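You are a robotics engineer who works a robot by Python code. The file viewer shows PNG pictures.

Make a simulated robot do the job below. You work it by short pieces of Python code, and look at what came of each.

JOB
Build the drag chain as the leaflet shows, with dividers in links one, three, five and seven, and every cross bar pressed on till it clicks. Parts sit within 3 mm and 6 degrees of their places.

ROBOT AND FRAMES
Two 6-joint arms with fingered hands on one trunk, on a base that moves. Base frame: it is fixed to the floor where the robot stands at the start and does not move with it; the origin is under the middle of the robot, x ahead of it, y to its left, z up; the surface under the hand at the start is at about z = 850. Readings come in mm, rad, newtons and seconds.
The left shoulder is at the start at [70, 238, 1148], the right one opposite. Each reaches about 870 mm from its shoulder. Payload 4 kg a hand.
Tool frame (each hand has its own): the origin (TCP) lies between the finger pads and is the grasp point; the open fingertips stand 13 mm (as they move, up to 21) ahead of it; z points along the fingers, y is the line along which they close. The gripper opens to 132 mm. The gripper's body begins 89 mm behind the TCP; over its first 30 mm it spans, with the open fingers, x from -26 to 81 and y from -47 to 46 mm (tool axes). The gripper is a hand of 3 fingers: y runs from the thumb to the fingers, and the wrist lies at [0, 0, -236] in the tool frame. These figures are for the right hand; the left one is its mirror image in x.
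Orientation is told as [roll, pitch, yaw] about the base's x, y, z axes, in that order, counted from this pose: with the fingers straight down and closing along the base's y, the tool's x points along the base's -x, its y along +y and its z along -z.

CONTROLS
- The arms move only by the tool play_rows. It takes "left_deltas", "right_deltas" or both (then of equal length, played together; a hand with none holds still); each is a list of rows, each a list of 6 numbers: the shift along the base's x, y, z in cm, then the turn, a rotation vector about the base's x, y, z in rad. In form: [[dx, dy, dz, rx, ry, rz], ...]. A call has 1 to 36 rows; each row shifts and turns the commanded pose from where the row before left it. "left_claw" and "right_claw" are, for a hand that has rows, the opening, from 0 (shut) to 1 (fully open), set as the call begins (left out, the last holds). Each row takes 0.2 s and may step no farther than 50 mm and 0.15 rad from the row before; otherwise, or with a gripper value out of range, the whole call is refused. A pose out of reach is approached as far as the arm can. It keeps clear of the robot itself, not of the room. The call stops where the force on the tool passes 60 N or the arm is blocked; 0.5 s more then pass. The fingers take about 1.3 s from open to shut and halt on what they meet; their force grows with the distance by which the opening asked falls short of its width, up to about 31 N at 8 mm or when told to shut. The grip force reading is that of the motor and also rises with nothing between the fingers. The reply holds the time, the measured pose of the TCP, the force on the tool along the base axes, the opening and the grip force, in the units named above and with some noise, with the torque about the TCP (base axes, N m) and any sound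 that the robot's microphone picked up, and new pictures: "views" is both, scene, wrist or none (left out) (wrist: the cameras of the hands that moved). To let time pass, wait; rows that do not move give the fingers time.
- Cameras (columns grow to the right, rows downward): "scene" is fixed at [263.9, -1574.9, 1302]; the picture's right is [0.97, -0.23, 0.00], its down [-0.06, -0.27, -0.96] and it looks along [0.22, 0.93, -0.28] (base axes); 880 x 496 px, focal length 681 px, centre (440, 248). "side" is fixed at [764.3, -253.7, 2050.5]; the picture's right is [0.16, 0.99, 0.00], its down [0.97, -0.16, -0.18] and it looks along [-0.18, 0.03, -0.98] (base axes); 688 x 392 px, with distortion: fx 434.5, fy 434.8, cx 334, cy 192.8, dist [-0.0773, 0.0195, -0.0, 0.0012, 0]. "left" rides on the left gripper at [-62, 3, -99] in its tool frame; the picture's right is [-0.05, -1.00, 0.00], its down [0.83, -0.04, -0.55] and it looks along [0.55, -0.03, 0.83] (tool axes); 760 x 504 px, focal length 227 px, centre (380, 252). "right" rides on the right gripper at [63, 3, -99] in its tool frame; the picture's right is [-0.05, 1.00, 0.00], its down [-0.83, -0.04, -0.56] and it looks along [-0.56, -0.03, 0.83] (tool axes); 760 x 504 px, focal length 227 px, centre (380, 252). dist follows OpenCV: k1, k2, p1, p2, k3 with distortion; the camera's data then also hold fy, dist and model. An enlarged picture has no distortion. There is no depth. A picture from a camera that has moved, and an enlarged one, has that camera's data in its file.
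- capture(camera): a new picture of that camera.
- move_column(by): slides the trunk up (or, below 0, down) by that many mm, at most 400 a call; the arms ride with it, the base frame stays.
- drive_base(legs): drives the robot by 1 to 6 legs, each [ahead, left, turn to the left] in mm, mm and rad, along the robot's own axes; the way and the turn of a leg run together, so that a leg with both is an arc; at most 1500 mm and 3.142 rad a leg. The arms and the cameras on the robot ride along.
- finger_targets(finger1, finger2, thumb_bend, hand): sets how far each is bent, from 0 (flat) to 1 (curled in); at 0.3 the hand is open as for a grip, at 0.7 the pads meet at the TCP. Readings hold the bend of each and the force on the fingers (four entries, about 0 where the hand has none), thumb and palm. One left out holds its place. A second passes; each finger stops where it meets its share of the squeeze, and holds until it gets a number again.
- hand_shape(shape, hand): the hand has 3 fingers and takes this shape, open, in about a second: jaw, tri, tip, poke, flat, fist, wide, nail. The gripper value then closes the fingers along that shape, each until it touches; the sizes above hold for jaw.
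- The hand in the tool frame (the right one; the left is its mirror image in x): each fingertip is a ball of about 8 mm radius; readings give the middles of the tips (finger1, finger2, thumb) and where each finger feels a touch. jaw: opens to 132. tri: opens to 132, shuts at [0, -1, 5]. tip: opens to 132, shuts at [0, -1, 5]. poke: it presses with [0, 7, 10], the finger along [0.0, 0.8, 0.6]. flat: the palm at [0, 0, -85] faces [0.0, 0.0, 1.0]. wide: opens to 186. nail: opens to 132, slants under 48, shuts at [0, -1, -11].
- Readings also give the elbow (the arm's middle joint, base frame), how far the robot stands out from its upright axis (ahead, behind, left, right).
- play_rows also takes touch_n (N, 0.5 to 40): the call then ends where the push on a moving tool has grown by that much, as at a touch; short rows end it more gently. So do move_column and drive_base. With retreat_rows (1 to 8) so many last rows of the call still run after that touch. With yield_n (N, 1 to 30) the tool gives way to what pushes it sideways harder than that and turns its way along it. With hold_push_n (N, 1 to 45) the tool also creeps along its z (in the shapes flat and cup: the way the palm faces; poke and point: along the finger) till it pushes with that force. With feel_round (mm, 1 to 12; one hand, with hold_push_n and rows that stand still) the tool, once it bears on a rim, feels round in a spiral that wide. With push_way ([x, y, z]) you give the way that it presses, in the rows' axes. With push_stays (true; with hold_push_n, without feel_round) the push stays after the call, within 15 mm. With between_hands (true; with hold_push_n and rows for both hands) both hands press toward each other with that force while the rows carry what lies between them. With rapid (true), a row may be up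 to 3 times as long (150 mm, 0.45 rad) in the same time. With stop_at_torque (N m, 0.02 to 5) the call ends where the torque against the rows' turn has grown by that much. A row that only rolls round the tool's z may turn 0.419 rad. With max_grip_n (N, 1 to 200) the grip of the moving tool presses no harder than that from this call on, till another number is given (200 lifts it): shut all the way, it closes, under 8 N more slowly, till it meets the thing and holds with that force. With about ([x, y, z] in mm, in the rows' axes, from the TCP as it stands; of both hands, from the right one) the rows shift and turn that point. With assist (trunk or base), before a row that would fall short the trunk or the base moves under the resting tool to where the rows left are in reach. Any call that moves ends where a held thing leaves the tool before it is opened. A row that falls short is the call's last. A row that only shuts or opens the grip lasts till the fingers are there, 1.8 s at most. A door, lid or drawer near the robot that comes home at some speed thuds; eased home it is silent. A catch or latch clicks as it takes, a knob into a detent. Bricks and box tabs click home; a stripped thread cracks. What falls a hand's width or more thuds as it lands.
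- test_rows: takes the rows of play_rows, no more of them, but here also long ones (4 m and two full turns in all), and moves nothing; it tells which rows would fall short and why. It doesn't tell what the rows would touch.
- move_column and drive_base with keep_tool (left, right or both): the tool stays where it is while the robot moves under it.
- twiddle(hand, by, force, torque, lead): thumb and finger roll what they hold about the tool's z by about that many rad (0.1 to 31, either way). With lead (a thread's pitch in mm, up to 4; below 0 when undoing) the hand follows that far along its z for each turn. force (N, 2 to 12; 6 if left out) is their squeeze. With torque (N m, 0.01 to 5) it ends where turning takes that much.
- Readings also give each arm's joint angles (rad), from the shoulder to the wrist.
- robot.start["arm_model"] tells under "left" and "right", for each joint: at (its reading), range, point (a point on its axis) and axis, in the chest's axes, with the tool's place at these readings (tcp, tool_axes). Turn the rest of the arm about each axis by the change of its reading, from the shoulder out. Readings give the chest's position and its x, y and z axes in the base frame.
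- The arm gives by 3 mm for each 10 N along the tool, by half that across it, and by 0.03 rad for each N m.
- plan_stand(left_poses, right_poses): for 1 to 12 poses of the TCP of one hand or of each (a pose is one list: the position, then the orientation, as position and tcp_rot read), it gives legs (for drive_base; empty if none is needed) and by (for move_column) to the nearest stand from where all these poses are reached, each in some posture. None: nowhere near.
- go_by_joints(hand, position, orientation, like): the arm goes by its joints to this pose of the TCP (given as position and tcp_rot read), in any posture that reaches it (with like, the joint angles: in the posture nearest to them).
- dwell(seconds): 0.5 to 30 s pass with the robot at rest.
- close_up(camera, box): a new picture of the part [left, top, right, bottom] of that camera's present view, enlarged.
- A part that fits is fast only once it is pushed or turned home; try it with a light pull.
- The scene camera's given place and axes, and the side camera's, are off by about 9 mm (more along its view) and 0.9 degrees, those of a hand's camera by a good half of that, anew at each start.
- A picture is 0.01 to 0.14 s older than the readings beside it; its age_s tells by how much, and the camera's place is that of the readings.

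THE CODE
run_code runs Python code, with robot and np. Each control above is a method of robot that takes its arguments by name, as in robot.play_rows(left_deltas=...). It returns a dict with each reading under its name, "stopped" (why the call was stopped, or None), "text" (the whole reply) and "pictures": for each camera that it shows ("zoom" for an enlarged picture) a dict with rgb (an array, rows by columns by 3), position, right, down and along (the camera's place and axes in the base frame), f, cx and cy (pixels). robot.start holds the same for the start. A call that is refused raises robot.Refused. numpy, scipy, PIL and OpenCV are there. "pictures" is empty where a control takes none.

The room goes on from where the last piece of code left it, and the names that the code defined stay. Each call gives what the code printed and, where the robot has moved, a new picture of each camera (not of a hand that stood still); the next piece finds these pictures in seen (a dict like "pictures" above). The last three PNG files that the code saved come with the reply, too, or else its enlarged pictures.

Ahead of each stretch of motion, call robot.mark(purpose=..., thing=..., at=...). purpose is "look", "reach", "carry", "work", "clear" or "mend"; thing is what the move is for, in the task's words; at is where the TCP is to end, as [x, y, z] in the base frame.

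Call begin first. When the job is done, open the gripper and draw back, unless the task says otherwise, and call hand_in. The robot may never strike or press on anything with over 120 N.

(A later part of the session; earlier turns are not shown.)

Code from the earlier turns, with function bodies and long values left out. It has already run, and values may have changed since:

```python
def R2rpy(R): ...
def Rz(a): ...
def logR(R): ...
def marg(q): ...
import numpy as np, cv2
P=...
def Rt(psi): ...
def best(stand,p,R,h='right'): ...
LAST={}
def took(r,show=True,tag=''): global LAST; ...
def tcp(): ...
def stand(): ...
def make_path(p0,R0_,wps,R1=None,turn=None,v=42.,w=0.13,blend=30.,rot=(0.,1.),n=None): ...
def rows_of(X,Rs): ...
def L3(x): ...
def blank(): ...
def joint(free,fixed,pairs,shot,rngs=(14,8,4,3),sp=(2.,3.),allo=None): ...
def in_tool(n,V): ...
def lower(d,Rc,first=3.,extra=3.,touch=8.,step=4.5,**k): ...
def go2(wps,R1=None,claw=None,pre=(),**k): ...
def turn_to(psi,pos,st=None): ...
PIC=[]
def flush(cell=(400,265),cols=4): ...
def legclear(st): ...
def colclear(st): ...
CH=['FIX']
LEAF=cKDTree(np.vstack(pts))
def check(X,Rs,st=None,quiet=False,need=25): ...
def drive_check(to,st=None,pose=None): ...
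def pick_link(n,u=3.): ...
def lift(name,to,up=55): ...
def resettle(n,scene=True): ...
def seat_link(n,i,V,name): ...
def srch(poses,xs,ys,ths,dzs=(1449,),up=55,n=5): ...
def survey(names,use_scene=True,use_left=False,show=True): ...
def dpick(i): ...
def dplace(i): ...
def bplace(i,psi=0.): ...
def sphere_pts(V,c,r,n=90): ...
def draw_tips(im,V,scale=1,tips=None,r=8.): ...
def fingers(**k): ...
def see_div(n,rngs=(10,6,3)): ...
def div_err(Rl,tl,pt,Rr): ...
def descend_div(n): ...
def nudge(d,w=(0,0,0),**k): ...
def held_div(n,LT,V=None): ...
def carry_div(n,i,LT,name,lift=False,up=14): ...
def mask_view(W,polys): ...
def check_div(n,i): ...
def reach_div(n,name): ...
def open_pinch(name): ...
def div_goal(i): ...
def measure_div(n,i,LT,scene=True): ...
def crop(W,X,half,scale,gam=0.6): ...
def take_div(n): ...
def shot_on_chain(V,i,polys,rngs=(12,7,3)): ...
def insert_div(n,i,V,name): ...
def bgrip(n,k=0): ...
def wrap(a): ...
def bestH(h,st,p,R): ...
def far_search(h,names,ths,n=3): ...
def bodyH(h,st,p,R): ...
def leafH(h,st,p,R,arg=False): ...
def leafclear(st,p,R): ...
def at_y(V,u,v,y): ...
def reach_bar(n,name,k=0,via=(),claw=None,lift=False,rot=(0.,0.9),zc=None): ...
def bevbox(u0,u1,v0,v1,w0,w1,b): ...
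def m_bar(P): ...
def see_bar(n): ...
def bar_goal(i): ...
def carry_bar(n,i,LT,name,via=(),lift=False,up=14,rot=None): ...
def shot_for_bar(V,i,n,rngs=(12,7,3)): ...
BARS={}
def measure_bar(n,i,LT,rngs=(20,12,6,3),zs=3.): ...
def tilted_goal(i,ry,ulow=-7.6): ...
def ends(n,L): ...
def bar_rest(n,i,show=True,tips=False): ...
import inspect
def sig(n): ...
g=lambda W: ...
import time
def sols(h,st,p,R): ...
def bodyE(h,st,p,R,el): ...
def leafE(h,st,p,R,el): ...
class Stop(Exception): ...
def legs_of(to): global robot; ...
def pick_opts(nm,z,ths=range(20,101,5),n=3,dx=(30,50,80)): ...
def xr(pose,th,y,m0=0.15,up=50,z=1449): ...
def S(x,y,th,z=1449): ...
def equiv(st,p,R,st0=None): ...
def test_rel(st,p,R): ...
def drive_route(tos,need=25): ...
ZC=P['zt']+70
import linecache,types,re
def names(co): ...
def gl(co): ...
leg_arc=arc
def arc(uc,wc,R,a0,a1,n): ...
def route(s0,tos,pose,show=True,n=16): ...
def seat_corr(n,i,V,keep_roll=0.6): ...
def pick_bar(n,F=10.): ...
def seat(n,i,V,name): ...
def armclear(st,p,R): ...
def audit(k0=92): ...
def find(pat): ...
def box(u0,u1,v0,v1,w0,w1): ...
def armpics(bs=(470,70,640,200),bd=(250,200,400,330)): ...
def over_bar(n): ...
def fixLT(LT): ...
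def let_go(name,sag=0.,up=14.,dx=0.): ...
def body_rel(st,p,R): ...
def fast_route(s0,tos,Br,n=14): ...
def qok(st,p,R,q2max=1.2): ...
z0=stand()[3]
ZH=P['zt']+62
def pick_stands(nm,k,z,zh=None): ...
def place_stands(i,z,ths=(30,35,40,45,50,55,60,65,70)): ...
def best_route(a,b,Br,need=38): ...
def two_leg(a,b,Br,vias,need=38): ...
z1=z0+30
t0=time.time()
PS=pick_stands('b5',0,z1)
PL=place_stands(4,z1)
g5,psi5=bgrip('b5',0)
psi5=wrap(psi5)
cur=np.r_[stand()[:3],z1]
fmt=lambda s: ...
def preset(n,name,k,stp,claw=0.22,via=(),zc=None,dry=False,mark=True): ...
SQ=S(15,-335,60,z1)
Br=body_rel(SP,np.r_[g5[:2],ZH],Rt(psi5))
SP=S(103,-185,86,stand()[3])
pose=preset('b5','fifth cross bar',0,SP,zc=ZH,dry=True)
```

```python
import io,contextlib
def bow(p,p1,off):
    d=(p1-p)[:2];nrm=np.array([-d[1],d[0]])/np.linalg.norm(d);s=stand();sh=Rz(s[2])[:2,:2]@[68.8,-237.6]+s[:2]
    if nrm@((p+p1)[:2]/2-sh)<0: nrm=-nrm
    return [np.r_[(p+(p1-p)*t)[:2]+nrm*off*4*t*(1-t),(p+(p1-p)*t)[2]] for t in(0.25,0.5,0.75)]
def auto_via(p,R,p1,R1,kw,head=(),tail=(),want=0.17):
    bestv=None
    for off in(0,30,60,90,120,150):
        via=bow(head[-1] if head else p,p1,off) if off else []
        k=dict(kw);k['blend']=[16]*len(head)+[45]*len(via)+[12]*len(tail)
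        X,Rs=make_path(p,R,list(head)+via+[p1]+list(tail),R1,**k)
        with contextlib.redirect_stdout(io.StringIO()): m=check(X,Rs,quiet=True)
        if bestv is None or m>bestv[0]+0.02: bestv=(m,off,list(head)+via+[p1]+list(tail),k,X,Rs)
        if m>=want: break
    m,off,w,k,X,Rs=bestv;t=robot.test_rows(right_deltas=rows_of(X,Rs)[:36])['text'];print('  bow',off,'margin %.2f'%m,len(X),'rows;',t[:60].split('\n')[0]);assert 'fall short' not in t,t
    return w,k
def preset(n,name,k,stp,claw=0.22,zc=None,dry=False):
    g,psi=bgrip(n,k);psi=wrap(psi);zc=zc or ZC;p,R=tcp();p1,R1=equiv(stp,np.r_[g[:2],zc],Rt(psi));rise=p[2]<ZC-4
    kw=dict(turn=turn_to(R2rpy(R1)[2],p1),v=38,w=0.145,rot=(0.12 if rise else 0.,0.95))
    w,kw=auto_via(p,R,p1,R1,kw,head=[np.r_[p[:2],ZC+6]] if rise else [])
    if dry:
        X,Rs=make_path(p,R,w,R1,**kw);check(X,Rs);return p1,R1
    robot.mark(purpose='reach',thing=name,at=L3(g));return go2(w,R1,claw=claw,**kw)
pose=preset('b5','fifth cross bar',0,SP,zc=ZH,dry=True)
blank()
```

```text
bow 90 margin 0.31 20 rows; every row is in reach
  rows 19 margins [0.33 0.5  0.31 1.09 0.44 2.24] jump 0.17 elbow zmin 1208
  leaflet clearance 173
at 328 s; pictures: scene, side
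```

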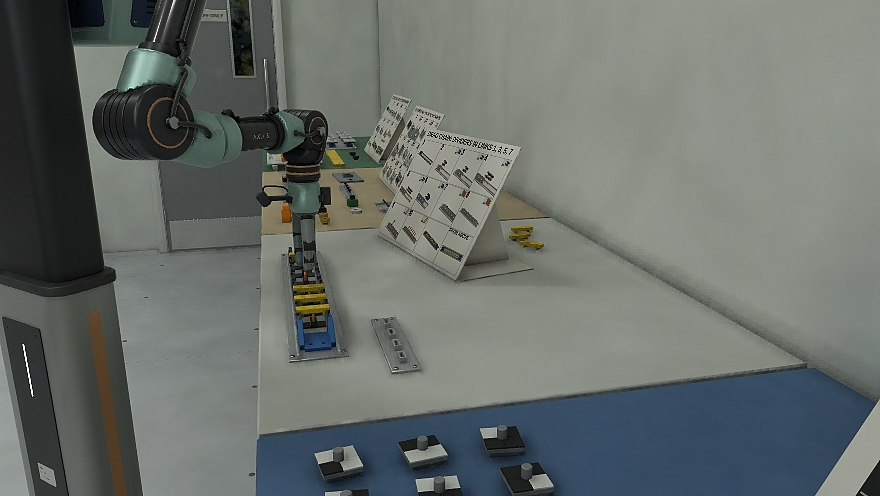

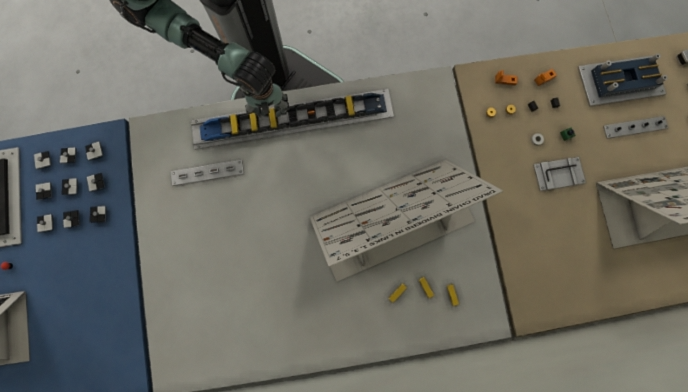

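```python
try:
    preset('b5','fifth cross bar',0,SP,zc=ZH)
    print(LAST['right_joint angles'],best(stand(),*tcp())[0]);drive_check(SP[:3])
    drive_route([SP],need=30)
    over_bar('b5');armpics((420,50,600,200),(310,170,490,340))
finally: flush(cell=(500,400),cols=4)
```

```text
bow 90 margin 0.31 20 rows; every row is in reach
go(m0.31) t 332.4 pos [605.6, -765.7, 913.6] rot [-0.006, -0.001, -1.657] F [0.4, -0.7, 0.4] w 28.3 g 0.0  
[-0.661, 1.155, 0.0, 0.867, 1.778, -0.834, -0.054] [-0.65  1.15  0.86  1.77 -0.85 -0.06]
  drive clearances (leaflet, legs, column) [33. 94. 36.] hand ends at [ 848. -104.  914.]
  route clearances (leaflet, legs, column) [45. 94. 36.] hand ends at [ 848. -104.  914.]
drive t 334.9 pos [847.3, -109.0, 914.6] rot [-0.005, -0.002, -0.947] F [-0.1, 0.5, -0.2] w 28.3 g 0.0  
  stand [103.2, -183.2, 1.496]
  fit b5/ri 165/166 0.18
  seen b5 moved [-0.03  0.75  0.54 -0.96]
[  3.37   4.04 -45.32] room now [78. 72.] at the grip [39. 50.] q [-0.26  0.97  0.52  1.51 -0.93 -0.24]
at 335 s; pictures: scene, right, left, side, b.png, a.png
```

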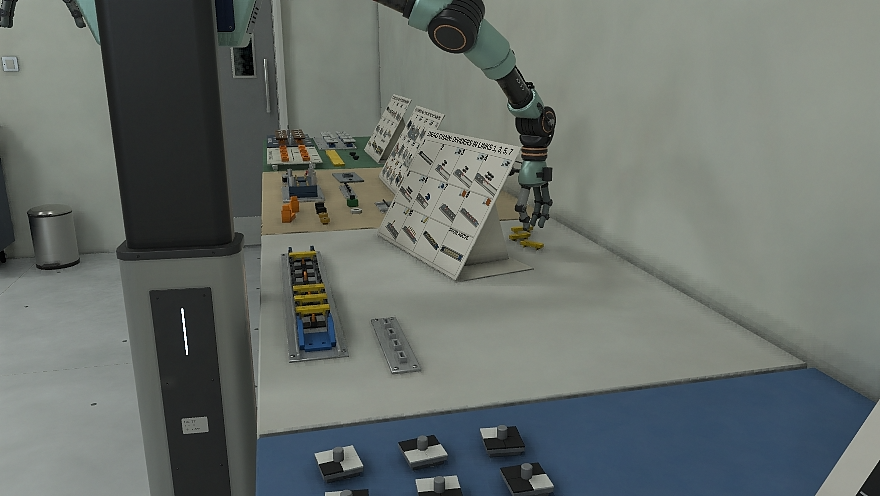

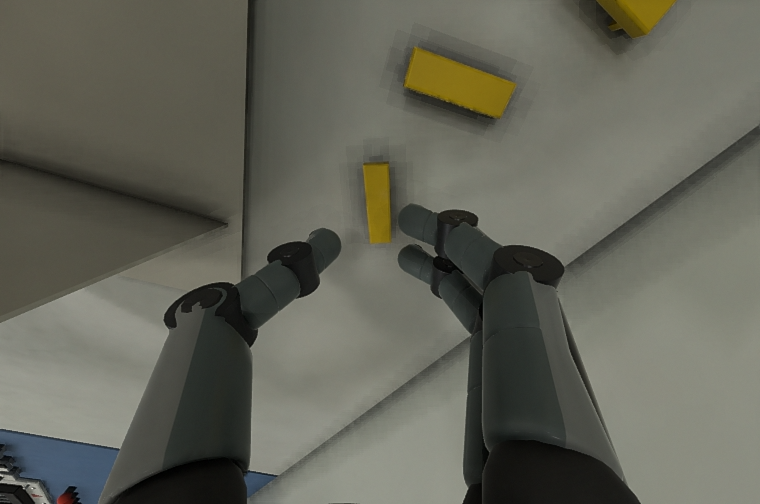

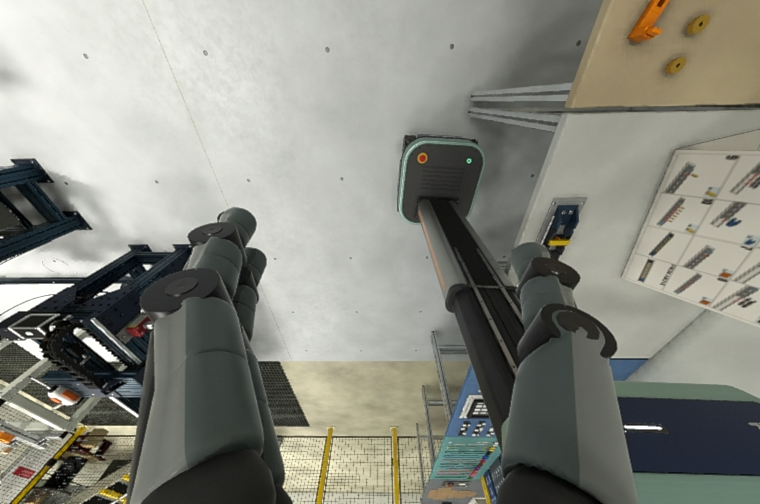

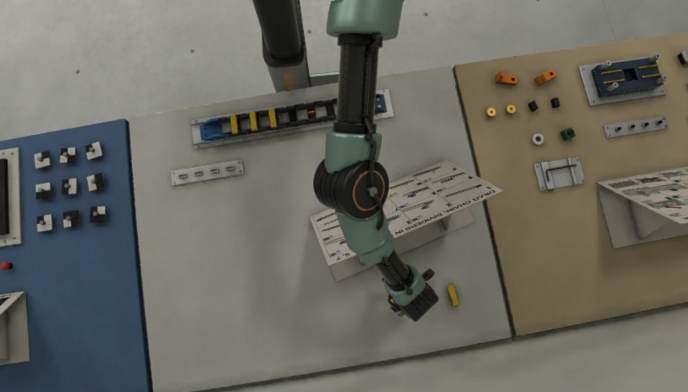

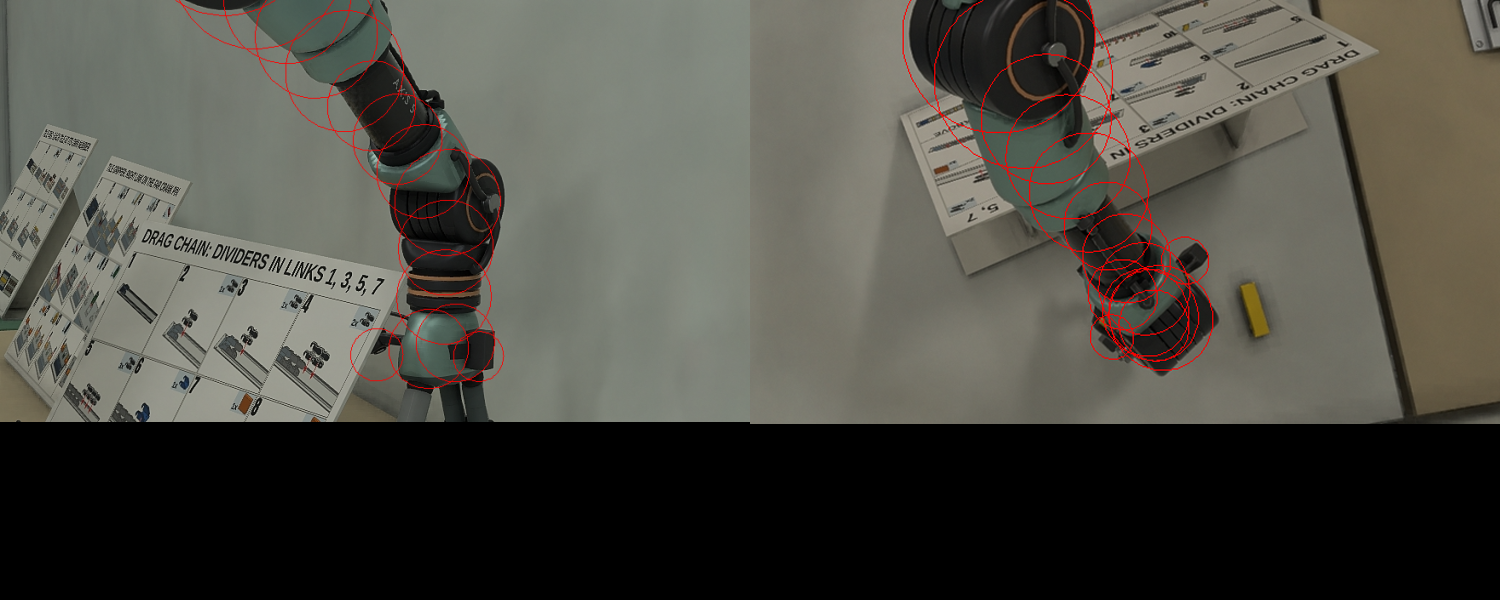

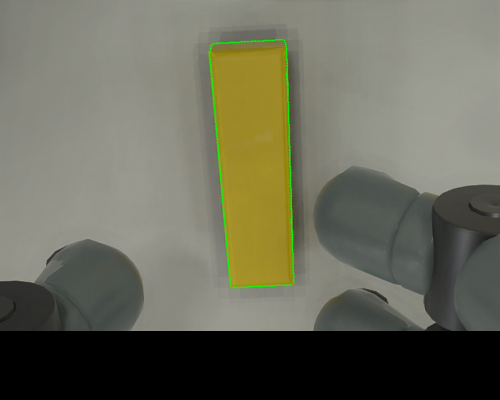

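```python
def carry_bar(n,i,LT,name,up=14):
    Rg,tg=bar_goal(i);Rtool=Rg@LT[0].T;g=tg-Rtool@LT[1];hv=g+[0,0,up];p,R=tcp();p1=np.r_[hv[:2],ZC+2]
    kw=dict(turn=turn_to(R2rpy(Rtool)[2],hv),v=36,w=0.14,rot=(0,0.85))
    w,kw=auto_via(p,R,p1,Rtool,kw,tail=[hv],want=0.15)
    robot.mark(purpose='carry',thing=name,at=L3(g));return go2(w,Rtool,hold=1,**kw)
try:
    LT=fixLT(pick_bar('b5'))
    lift('cross bar for link four',bplace(4)[0],up=ZH-tcp()[0][2]+2)
    SQ=S(12,-338,60,stand()[3]);drive_route([SQ],need=30)
    carry_bar('b5',4,LT,'cross bar for link four')
    V=measure_bar('b5',4,LT)
finally: flush(cell=(480,360),cols=4)
```

```text
fit b5/ri 164/166 0.18
  seen b5 moved [-0.03  0.75  0.55 -0.97]
  shift [  3.37   4.05 -46.28]
lower t 337.2 pos [851.2, -102.1, 867.6] rot [-0.006, -0.002, -0.948] F [-0.3, 0.3, 0.1] w 28.3 g 0.1  
  fit b5/ri 166/172 0.09
  seen b5 moved [-0.32  0.99  0.1  -1.15]
  grip point in tool [-1.11 -0.91 -1.12] tcp z over table 14.896788883973954
grip t 338.7 pos [851.1, -102.4, 867.4] rot [-0.006, -0.003, -0.948] F [-0.3, 0.2, 0.7] w 12.7 g 10.3  
   [[11.8, 13.1, 5.3], [-11.8, 13.4, 4.7], [0.0, -14.1, 3.7]] [4.5, 4.8, 0.0, 0.0, 9.3, 0.0]
  leaflet clearance 38
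go(m0.44) t 339.8 pos [851.6, -102.9, 916.4] rot [-0.005, -0.003, -0.948] F [0.4, 0.4, -0.5] w 11.8 g 9.9  
  route clearances (leaflet, legs, column) [43. 91. 37.] hand ends at [ 721. -592.  916.]
drive t 342.1 pos [721.7, -591.6, 916.5] rot [-0.003, -0.002, -1.388] F [-0.2, 0.2, -0.4] w 11.7 g 9.8  
  stand [9.3, -342.6, 1.054]
  bow 90 margin 0.30 22 rows; every row is in reach
  leaflet clearance 63
go(m0.30) t 347.7 pos [310.2, -310.4, 904.2] rot [-0.001, -0.004, -0.011] F [-0.1, 0.2, -0.1] w 11.9 g 10.2  
  fit LB 69/81 0.06 LG 50/132 0.06 LD 26/93 0.02 LF 28/65 0.07 LC 14/28 0.08 shot [-1.26 -0.35 -0.87 -0.32  0.38 -1.29] link moved [-0.08  0.03]
  fit right 116/265 0.11 scene 89/156 0.17
b5 x 312.65 y -310.56 z 36.69 yaw 88.33 rx 0.08 ry -0.71
  seat face off goal [ 1.07 -1.45 13.85] in tool [-1.71  0.36 14.46]
at 348 s; pictures: scene, right, left, side, a.png
```

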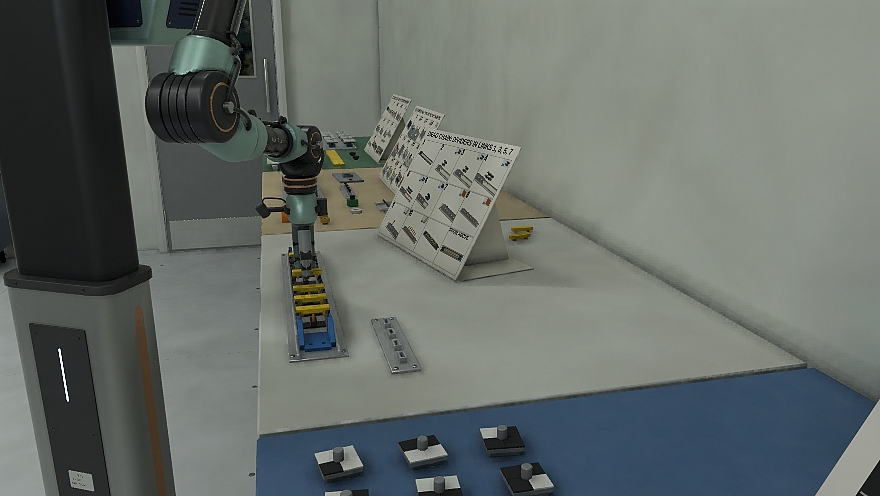

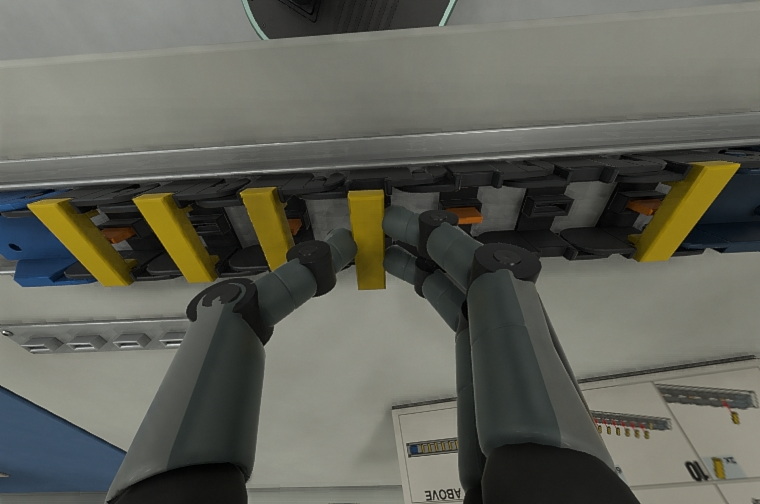

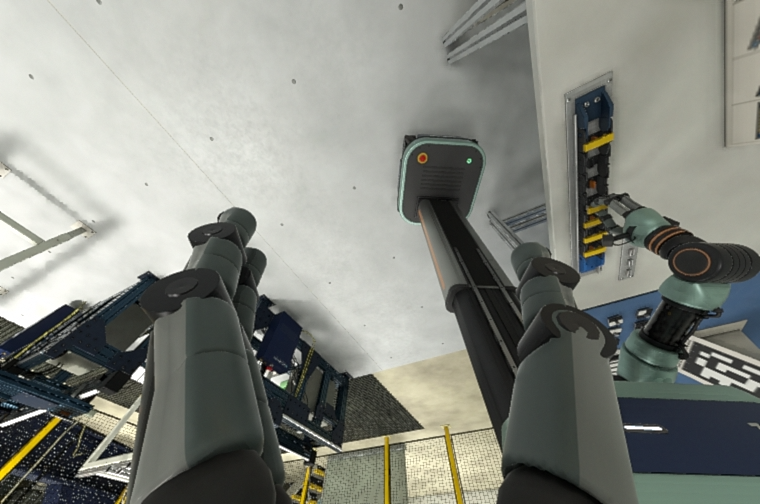

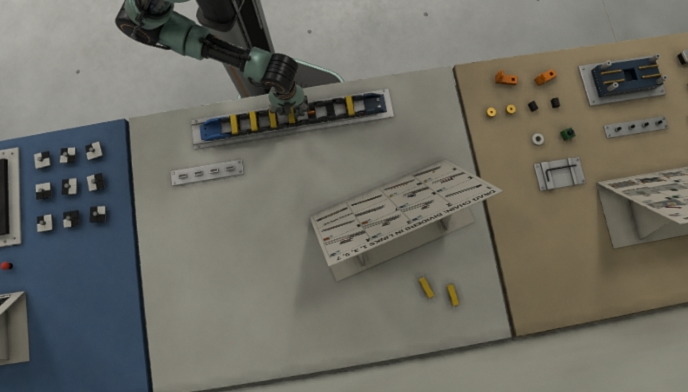

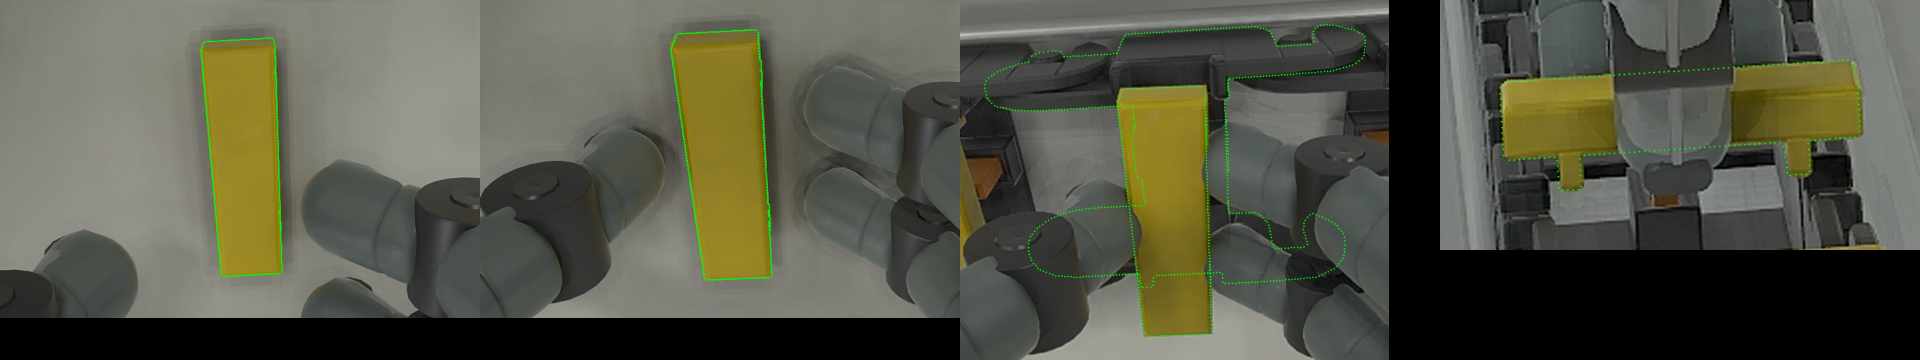

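```python
def seat(n,i,V,name):
    d,Rc=seat_corr(n,i,V);LT=in_tool(n,V);print('  corr',d,logR(Rc))
    if np.linalg.norm(d[:2])>2.2 or abs(logR(Rc)[2])>0.04:
        dz=min(0,d[2]+11.5);w=logR(Rc)
        took(robot.play_rows(right_deltas=[[float(x) for x in np.r_[0.85*d[:2]/20,dz/20,w/2]]]*2),tag='line up')
        V=measure_bar(n,i,LT,rngs=(12,6,3));d,Rc=seat_corr(n,i,V);LT=in_tool(n,V);print('  corr',d,logR(Rc));assert np.linalg.norm(d[:2])<2.2
    r=lower(d,Rc,first=1.,extra=2.,touch=7.5,step=3.);heard=[r.get('heard')];sag=2.
    V=measure_bar(n,i,LT,rngs=(12,6,3));d,Rc=seat_corr(n,i,V);LT=in_tool(n,V)
    if d[2]<-2.5: print('NOT DOWN',d);return V,False,sag
    if d[2]<-0.45 or not heard[0]:
        robot.mark(purpose='work',thing=name,at=L3(tcp()[0]+[0,0,d[2]]))
        r=took(robot.play_rows(right_deltas=[[0,0,-0.12,0,0,0]]*2,touch_n=12.),tag='press');heard.append(r.get('heard'));sag=4.
        V=measure_bar(n,i,LT,rngs=(8,5,3))
    print(r['right_fingertips'],r['right_finger forces'],heard);ok=any(h and 'snap' in h for h in heard)
    if ok: BARS[i]=n
    return V,ok,sag
try: V,ok,sag=seat('b5',4,V,'cross bar on link four');print(ok)
finally: flush(cell=(480,360),cols=4)
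```

```text
corr [ -1.08   1.33 -13.85] [ 0.01 -0.    0.02]
lower t 349.5 pos [308.9, -307.4, 889.3] rot [0.009, -0.008, 0.012] F [-0.8, -1.1, 3.2] w 12.2 g 9.9  {'heard': 'snap'}
  fit LB 57/73 0.13 LG 25/123 0.08 LD 24/110 0.05 LF 16/57 0.06 LC 16/32 0.09 shot [-1.    1.37 -0.22 -0.25 -1.21 -0.38] link moved [-0.02  0.36]
  fit right 119/265 0.05 scene 43/151 0.06
b5 x 311.30 y -308.81 z 23.30 yaw 89.88 rx 0.05 ry -1.84
  seat face off goal [-0.26  0.22  0.46] in tool [-1.25  0.28 13.19]
press t 350.1 pos [309.0, -306.3, 887.5] rot [0.009, -0.008, 0.012] F [-1.2, -1.9, 8.5] w 12.8 g 9.9  
  fit LB 55/73 0.09 LG 24/122 0.08 LD 25/108 0.05 LF 19/57 0.05 LC 17/31 0.12 shot [-0.73  0.93 -0.07 -0.04 -0.59 -0.23] link moved [0.04 0.09]
  fit right 119/258 0.06 scene 39/151 0.06
b5 x 311.32 y -308.87 z 23.28 yaw 89.89 rx -0.01 ry -2.09
  seat face off goal [-0.27  0.14  0.44] in tool [-1.32 -0.01 12.71]
[[11.6, 12.8, 5.0], [-12.2, 12.8, 5.2], [0.4, -14.9, 3.3]] [4.4, 5.6, 0.0, 0.1, 12.2, 0.0] ['snap', None]
True
at 350 s; pictures: scene, right, side, a.png
```

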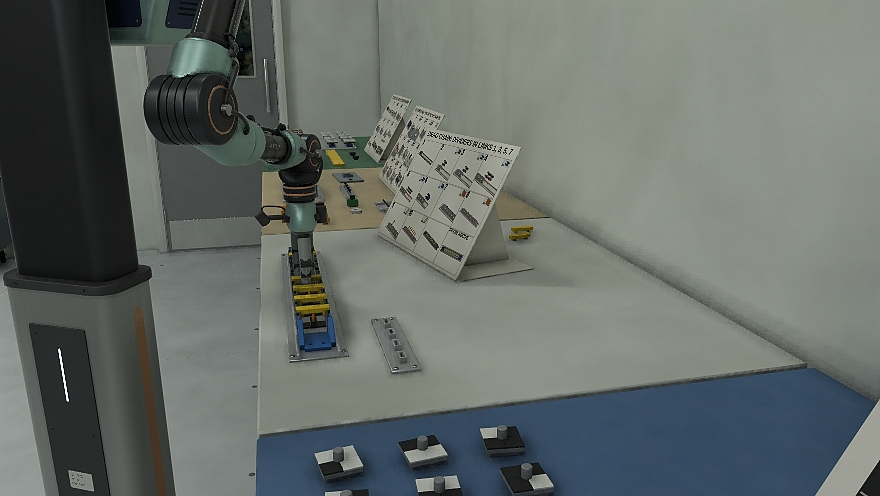

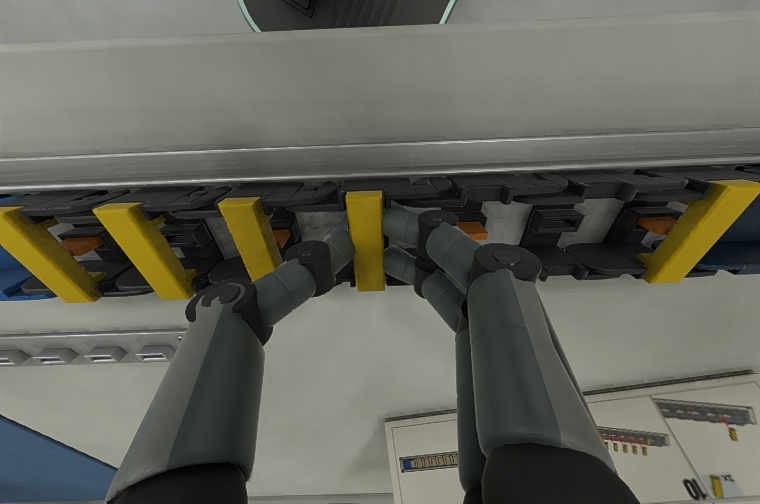

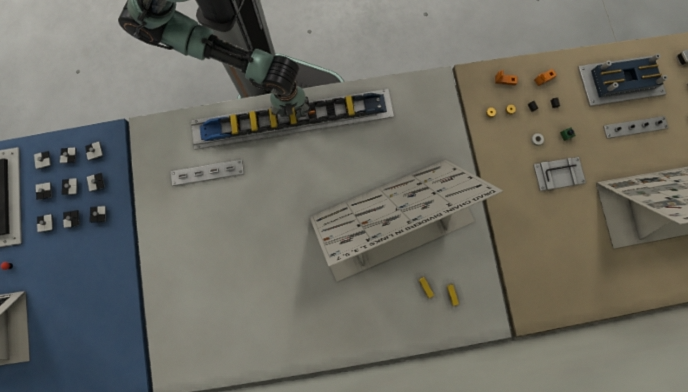

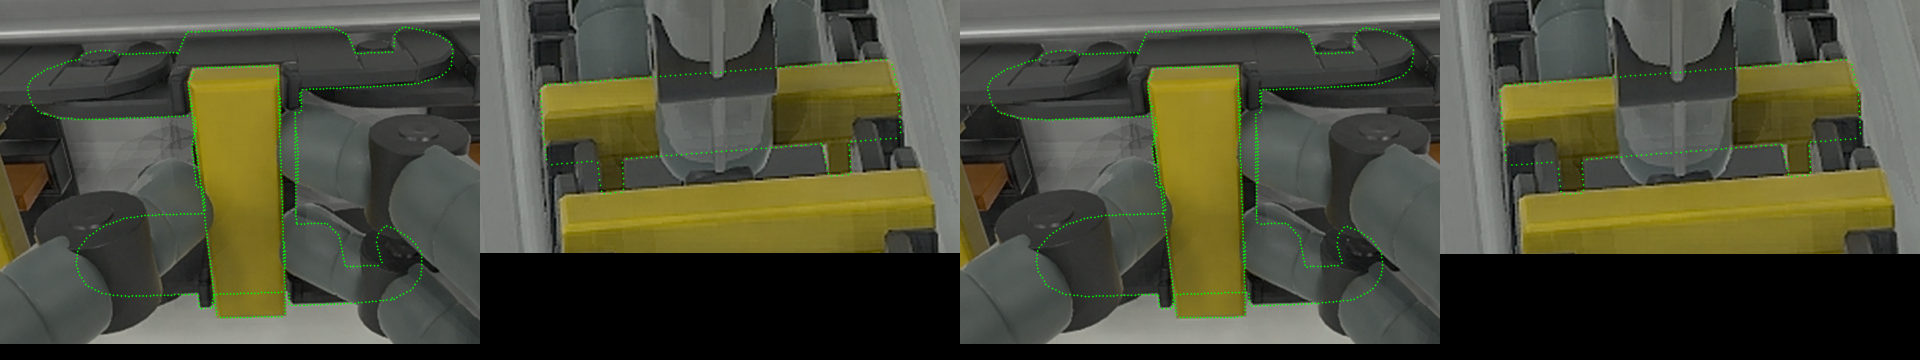

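```python
p,R=tcp();robot.mark(purpose='clear',thing='cross bar on link four',at=L3(p+[1.3,0,16]))
took(robot.play_rows(right_deltas=[[0.08,0,0.42,0,0,0],[0.05,0,0.2,0,0,0],[0,0,0.5,0,0,0],[0,0,0.9,0,0,0]],right_claw=0.17),tag='let go')
survey(CH[1:]);PIC.clear()
z1=stand()[3];t0=time.time()
PS=pick_stands('b6',1,z1);PL=place_stands(3,z1,ths=(40,45,50,55,60,65,70))
g6,psi6=bgrip('b6',1);psi6=wrap(psi6);cur=np.array(stand())
for o in PS[:10]:
    sp=S(*o[2:5],z1);Br=body_rel(sp,np.r_[g6[:2],ZH],Rt(psi6))
    cin=fast_route(cur,[sp],Br)[0]
    rs=[(round(r_[0]),r_[1].round().tolist(),fmt(b)) for b in PL[::2] for r_ in [best_route(sp,b,Br)] if r_]
    print(o,'in',cin.round(),'out',sorted(rs)[:3])
print(time.time()-t0);blank()
```

```text
let go t 351.4 pos [311.4, -309.1, 905.0] rot [0.007, -0.006, 0.01] F [0.6, 0.5, 0.4] w 21.6 g 0.0  
   1 LA off place [1.18 0.72 0.1 ] moved [0.1  0.36]
   2 LB off place [ 0.52  1.05 -0.23] moved [0.54 1.13]
   3 LG off place [ 0.13  1.79 -0.4 ] moved [0.87 1.24]
   4 LD off place [0.64 2.55 1.21] moved [1.17 1.34]
   5 LF off place [ 0.19  1.01 -0.55] moved [-0.06  0.3 ]
   6 LC off place [0.54 1.04 0.61] moved [-0.02  0.44]
   7 LE off place [ 0.39  1.65 -0.54] moved [0.64 0.27]
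   8 END off place [0.6  1.72 0.03] moved [0.43 0.7 ]
(42, 0.05, 101, -140, 90, 92) in [24. 38. 34.] out []
(40, 0.07, 106, -140, 85, 88) in [15. 51. 34.] out []
(40, 0.05, 101, -160, 90, 89) in [26. 58. 34.] out []
(38, 0.1, 112, -120, 80, 84) in [ 8. 41. 34.] out []
(38, 0.1, 106, -160, 85, 84) in [15. 71. 34.] out []
(36, 0.13, 106, -180, 85, 78) in [17. 91. 34.] out []
(36, 0.13, 96, -120, 80, 77) in [13. 43. 50.] out []
(36, 0.05, 96, -140, 80, 72) in [15. 63. 50.] out []
(35, 0.14, 112, -140, 80, 78) in [10. 60. 34.] out []
(33, 0.17, 112, -160, 80, 72) in [10. 80. 34.] out []
16.77711033821106
at 351 s; pictures: scene, right, side
```

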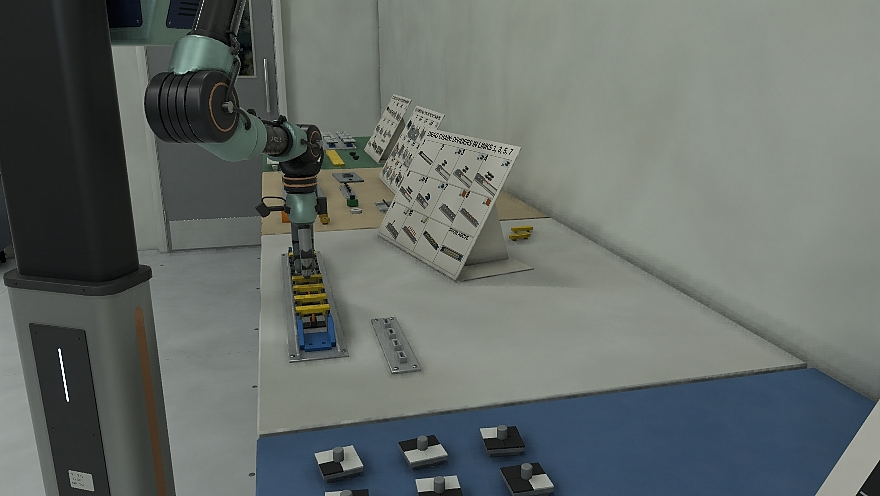

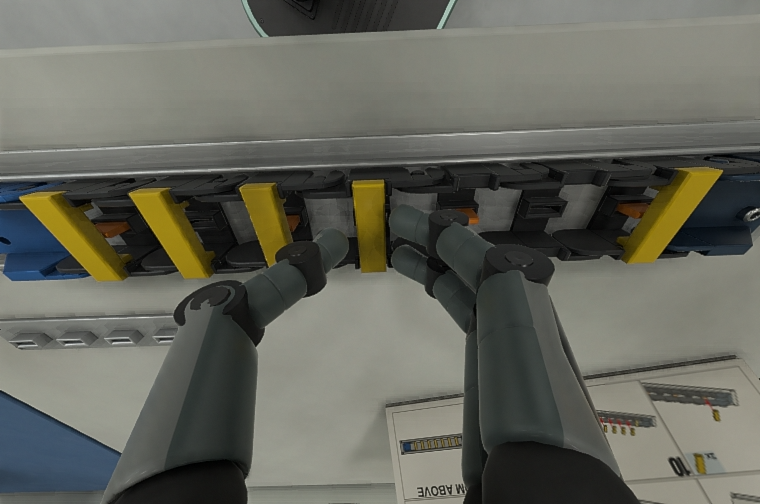

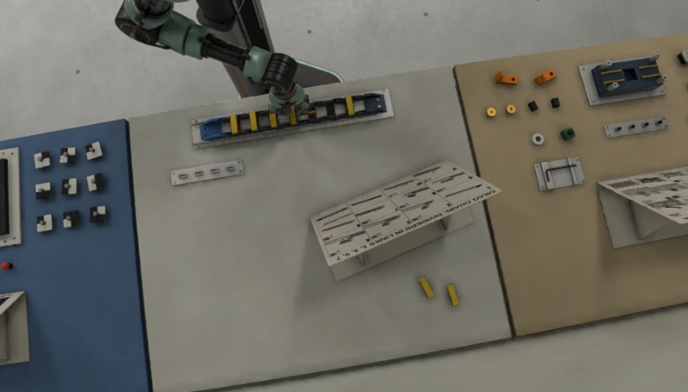

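```python
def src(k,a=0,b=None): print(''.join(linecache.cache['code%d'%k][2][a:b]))
print(survey.__code__.co_filename);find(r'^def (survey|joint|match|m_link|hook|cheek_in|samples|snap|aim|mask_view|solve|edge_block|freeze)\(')
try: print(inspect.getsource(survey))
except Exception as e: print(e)
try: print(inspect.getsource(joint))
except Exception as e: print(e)
blank()
```

```text
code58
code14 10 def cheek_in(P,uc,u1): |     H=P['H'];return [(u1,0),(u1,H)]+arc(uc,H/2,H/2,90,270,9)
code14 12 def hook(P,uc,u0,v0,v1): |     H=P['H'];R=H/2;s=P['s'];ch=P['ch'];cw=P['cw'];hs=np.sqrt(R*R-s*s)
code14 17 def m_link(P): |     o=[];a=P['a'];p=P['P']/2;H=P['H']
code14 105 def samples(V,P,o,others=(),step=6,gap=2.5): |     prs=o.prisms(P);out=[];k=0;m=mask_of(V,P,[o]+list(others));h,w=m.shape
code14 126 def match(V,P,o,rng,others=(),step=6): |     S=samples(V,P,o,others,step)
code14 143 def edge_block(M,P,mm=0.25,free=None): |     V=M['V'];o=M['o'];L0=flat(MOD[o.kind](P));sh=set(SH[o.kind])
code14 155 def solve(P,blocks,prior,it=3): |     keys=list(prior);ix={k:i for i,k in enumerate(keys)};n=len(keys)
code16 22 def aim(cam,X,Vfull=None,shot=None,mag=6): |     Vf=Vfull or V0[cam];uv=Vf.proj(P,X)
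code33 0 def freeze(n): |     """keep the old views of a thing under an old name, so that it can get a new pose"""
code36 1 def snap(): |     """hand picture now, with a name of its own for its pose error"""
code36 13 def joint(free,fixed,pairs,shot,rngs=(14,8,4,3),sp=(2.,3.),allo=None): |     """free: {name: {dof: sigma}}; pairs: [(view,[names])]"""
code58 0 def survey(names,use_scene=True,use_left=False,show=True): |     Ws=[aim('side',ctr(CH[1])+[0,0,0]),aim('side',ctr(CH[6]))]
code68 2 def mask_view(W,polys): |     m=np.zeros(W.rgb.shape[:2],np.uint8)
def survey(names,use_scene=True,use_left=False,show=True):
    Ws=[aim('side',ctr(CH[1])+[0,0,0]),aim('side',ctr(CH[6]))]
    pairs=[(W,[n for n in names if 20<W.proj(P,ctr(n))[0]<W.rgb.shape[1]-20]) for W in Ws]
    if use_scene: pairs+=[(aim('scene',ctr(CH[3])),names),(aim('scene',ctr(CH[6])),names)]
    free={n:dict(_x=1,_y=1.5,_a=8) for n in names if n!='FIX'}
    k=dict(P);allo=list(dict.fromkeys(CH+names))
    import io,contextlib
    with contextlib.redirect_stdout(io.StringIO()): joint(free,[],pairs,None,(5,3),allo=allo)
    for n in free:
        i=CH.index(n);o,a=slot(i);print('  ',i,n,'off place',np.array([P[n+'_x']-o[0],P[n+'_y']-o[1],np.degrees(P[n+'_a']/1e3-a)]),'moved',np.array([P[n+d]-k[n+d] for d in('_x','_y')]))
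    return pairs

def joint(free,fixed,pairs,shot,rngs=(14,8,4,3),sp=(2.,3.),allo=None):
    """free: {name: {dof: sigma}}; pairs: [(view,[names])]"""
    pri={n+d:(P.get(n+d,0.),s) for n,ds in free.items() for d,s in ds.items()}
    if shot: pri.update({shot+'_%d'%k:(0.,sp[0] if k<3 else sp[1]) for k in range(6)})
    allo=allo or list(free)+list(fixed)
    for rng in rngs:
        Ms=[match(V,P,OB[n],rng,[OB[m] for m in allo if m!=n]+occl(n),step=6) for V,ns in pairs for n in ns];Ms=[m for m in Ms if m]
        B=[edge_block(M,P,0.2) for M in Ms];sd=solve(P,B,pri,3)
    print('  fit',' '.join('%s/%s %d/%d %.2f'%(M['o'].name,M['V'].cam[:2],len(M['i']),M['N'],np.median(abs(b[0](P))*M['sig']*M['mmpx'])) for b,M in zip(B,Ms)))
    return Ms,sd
at 351 s; pictures: none, as the robot has not moved
```

```python
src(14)
print({k:round(v,2) for k,v in P.items() if '_' not in k})
blank()
```

```text
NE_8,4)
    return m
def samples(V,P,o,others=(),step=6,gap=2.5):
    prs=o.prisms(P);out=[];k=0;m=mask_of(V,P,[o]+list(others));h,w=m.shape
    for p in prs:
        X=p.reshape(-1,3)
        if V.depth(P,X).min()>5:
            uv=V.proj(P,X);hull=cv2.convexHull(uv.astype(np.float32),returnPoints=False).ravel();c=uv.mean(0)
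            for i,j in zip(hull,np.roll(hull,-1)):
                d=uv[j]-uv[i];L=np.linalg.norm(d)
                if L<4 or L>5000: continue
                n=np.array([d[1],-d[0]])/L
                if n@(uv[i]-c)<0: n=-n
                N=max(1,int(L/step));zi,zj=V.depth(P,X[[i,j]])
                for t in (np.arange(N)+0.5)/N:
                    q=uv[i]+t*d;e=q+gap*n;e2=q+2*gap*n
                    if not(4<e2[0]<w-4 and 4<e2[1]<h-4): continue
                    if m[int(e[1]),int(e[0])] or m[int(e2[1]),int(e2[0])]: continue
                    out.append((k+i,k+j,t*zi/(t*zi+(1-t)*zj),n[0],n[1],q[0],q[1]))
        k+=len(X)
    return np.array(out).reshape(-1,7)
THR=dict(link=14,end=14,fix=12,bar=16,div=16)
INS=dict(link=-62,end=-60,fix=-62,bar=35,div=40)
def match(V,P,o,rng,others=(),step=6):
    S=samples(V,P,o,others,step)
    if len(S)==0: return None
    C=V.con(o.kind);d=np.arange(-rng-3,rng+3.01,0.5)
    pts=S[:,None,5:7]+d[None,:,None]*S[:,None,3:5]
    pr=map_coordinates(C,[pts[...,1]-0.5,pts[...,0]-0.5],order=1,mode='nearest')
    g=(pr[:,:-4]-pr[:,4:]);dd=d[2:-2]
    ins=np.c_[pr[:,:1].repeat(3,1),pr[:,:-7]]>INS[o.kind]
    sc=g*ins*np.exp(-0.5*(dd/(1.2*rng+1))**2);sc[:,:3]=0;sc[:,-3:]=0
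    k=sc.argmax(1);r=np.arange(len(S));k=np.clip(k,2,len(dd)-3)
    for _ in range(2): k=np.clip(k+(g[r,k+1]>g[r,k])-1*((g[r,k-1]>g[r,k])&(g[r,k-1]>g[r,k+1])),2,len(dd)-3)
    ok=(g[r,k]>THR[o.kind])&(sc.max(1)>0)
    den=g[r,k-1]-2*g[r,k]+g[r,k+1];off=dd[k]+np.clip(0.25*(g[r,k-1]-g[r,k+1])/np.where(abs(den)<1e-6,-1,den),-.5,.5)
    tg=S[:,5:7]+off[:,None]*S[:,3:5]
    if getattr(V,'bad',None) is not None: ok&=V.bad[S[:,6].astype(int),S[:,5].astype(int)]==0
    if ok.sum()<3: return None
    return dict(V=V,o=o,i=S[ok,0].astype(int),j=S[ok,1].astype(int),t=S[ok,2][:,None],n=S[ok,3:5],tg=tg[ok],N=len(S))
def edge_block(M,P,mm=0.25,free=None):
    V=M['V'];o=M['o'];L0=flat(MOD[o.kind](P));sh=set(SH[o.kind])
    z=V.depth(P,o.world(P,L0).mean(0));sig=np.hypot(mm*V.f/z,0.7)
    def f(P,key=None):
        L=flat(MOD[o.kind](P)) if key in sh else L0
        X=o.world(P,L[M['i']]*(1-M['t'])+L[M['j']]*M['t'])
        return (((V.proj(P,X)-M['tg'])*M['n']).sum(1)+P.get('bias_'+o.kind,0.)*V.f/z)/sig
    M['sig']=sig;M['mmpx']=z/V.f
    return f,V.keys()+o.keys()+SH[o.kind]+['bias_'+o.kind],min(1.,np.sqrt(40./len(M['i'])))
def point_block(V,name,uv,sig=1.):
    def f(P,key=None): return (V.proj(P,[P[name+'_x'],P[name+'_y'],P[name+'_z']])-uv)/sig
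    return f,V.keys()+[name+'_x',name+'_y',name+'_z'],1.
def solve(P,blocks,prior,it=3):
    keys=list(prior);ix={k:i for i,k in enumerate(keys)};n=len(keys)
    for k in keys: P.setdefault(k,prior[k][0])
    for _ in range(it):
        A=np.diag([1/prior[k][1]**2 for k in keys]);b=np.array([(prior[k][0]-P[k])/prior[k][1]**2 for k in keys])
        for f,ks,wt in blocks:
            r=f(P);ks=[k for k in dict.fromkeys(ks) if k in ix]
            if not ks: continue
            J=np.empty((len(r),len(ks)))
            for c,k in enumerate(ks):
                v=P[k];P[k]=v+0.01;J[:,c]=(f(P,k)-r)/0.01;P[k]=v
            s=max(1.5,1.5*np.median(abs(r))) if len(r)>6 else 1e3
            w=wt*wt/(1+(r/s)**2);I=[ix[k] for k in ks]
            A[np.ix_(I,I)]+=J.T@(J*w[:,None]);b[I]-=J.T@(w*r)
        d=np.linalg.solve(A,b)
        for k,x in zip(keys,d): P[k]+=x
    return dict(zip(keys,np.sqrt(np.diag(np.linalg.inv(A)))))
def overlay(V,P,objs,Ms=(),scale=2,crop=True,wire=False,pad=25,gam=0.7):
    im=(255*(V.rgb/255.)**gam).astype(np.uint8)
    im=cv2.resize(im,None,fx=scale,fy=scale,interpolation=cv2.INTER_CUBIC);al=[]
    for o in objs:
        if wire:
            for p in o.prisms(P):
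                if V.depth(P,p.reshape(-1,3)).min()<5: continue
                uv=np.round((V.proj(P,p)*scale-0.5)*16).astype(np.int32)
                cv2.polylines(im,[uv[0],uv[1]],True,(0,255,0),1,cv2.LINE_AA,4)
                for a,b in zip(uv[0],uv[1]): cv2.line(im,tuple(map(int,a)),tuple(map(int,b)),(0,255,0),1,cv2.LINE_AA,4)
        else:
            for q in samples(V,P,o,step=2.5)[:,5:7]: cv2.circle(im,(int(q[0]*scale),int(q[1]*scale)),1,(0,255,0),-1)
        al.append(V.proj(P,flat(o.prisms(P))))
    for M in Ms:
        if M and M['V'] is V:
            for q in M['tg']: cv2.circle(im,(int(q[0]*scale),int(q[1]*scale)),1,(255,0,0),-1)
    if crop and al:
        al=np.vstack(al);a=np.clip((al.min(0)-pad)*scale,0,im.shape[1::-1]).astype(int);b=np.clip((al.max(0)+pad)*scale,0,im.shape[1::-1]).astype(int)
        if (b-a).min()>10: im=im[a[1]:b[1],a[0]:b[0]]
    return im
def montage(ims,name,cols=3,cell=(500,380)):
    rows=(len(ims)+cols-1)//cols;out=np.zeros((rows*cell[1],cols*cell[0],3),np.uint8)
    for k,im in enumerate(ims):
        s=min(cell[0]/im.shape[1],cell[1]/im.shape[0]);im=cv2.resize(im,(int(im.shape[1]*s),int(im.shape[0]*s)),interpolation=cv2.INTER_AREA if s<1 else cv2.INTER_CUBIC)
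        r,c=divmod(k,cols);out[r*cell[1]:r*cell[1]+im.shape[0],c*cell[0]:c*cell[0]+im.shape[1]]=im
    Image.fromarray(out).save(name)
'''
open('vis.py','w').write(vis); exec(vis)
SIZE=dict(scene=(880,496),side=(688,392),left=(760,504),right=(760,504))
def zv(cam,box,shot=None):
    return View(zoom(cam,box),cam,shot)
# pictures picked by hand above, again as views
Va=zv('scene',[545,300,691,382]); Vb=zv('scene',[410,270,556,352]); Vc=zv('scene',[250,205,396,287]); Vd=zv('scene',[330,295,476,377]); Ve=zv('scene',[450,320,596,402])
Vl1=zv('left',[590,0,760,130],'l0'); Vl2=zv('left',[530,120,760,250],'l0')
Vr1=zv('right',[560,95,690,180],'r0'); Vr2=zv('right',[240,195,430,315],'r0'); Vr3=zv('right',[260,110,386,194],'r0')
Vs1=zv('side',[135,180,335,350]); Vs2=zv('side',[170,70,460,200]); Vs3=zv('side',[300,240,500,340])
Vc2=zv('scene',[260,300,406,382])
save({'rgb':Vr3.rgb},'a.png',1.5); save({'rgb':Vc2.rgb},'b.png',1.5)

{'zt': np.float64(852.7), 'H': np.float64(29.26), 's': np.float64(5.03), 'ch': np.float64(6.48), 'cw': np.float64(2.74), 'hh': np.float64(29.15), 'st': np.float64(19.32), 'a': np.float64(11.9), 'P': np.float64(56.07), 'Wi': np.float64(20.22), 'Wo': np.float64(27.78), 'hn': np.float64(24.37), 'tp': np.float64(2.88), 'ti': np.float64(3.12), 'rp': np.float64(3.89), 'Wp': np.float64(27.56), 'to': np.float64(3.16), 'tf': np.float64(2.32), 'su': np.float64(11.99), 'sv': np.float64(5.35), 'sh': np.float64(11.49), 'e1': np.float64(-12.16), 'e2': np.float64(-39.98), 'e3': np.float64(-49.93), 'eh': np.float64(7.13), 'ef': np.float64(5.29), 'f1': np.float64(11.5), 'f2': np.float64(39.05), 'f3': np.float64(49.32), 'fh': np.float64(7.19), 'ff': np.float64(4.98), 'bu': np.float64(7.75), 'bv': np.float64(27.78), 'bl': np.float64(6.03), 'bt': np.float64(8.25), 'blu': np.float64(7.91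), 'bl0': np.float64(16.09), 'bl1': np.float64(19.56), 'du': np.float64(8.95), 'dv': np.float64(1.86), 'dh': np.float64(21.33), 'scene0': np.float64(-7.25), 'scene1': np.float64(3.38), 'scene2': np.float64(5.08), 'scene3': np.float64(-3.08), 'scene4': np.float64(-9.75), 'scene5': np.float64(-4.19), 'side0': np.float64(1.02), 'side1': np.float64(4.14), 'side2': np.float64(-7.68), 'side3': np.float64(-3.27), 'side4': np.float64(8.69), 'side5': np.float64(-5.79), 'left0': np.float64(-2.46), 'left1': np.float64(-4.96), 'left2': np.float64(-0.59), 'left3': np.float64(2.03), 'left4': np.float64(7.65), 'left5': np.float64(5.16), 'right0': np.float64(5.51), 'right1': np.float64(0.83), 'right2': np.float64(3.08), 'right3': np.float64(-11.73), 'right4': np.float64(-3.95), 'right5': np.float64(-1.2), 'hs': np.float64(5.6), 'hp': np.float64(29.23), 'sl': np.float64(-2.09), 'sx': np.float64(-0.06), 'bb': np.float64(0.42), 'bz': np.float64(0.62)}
at 351 s; pictures: none, as the robot has not moved
```

```python
t0=time.time()
def plan_far(nm,k,i,z,zh,top=8,offs=((0,0),)):
    PS=pick_stands(nm,k,z,zh);PL=place_stands(i,z,ths=(40,45,50,55,60,65,70));g,psi=bgrip(nm,k);psi=wrap(psi);cur=np.r_[stand()[:3],z]
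    for o in PS[:top]:
        for off in offs:
            sp=S(*o[2:5],z);h=np.r_[g[:2]+off,zh]
            if qok(sp,h,Rt(psi))<0: continue
            Br=body_rel(sp,h,Rt(psi));cin=fast_route(cur,[sp],Br)[0]
            rs=[(round(r_[0]),r_[1].round().tolist(),fmt(b)) for b in PL[::3] for r_ in [best_route(sp,b,Br,need=35)] if r_]
            print(o,off,'in',cin.round(),'out',sorted(rs)[:2],max(rs,key=lambda r:r[1][0]) if rs else '')
plan_far('b6',0,3,z1,ZH,top=6,offs=((0,0),(20,0)))
print(time.time()-t0);blank()
```

```text
(42, 0.05, 101, -140, 90, 92) (0, 0) in [44. 38. 34.] out [(471, [40.0, 38.0, 34.0], (40, -310, 70)), (497, [40.0, 38.0, 34.0], (40, -220, 55))] (497, [40.0, 38.0, 34.0], (40, -220, 55))
(42, 0.05, 101, -140, 90, 92) (20, 0) in [52. 38. 34.] out [(471, [50.0, 38.0, 34.0], (40, -310, 70)), (488, [36.0, 38.0, 34.0], (0, -310, 70))] (597, [51.0, 38.0, 34.0], (20, -190, 40))
(40, 0.07, 106, -140, 85, 88) (0, 0) in [34. 51. 34.] out [(535, [35.0, 51.0, 34.0], (40, -160, 40))] (535, [35.0, 51.0, 34.0], (40, -160, 40))
(40, 0.07, 106, -140, 85, 88) (20, 0) in [46. 51. 34.] out [(438, [43.0, 51.0, 34.0], (40, -310, 70)), (455, [37.0, 51.0, 34.0], (20, -280, 65))] (464, [46.0, 51.0, 34.0], (40, -220, 55))
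(40, 0.05, 101, -160, 90, 89) (0, 0) in [44. 58. 34.] out [(452, [40.0, 58.0, 34.0], (40, -310, 70)), (481, [42.0, 58.0, 34.0], (40, -220, 55))] (481, [42.0, 58.0, 34.0], (40, -220, 55))
(40, 0.05, 101, -160, 90, 89) (20, 0) in [52. 58. 34.] out [(452, [50.0, 58.0, 34.0], (40, -310, 70)), (470, [44.0, 58.0, 34.0], (20, -280, 65))] (588, [52.0, 58.0, 34.0], (20, -190, 40))
(38, 0.1, 112, -120, 80, 84) (0, 0) in [21. 41. 34.] out [] 
(38, 0.1, 112, -120, 80, 84) (20, 0) in [39. 41. 34.] out [(449, [39.0, 41.0, 34.0], (40, -220, 55)), (475, [35.0, 41.0, 34.0], (20, -280, 60))] (513, [41.0, 41.0, 34.0], (40, -160, 40))
(38, 0.1, 106, -160, 85, 84) (0, 0) in [35. 71. 34.] out [(532, [37.0, 71.0, 34.0], (40, -160, 40))] (532, [37.0, 71.0, 34.0], (40, -160, 40))
(38, 0.1, 106, -160, 85, 84) (20, 0) in [45. 71. 34.] out [(419, [42.0, 71.0, 34.0], (40, -310, 70)), (438, [36.0, 71.0, 34.0], (20, -280, 65))] (532, [45.0, 71.0, 34.0], (40, -160, 40))
(36, 0.13, 106, -180, 85, 78) (0, 0) in [36. 91. 34.] out [(438, [36.0, 91.0, 34.0], (40, -220, 55)), (535, [38.0, 91.0, 34.0], (40, -160, 40))] (535, [38.0, 91.0, 34.0], (40, -160, 40))
(36, 0.13, 106, -180, 85, 78) (20, 0) in [44. 91. 34.] out [(401, [41.0, 91.0, 34.0], (40, -310, 70)), (422, [36.0, 91.0, 34.0], (20, -280, 65))] (535, [46.0, 91.0, 34.0], (40, -160, 40))
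9.977017879486084
at 351 s; pictures: none, as the robot has not moved
```

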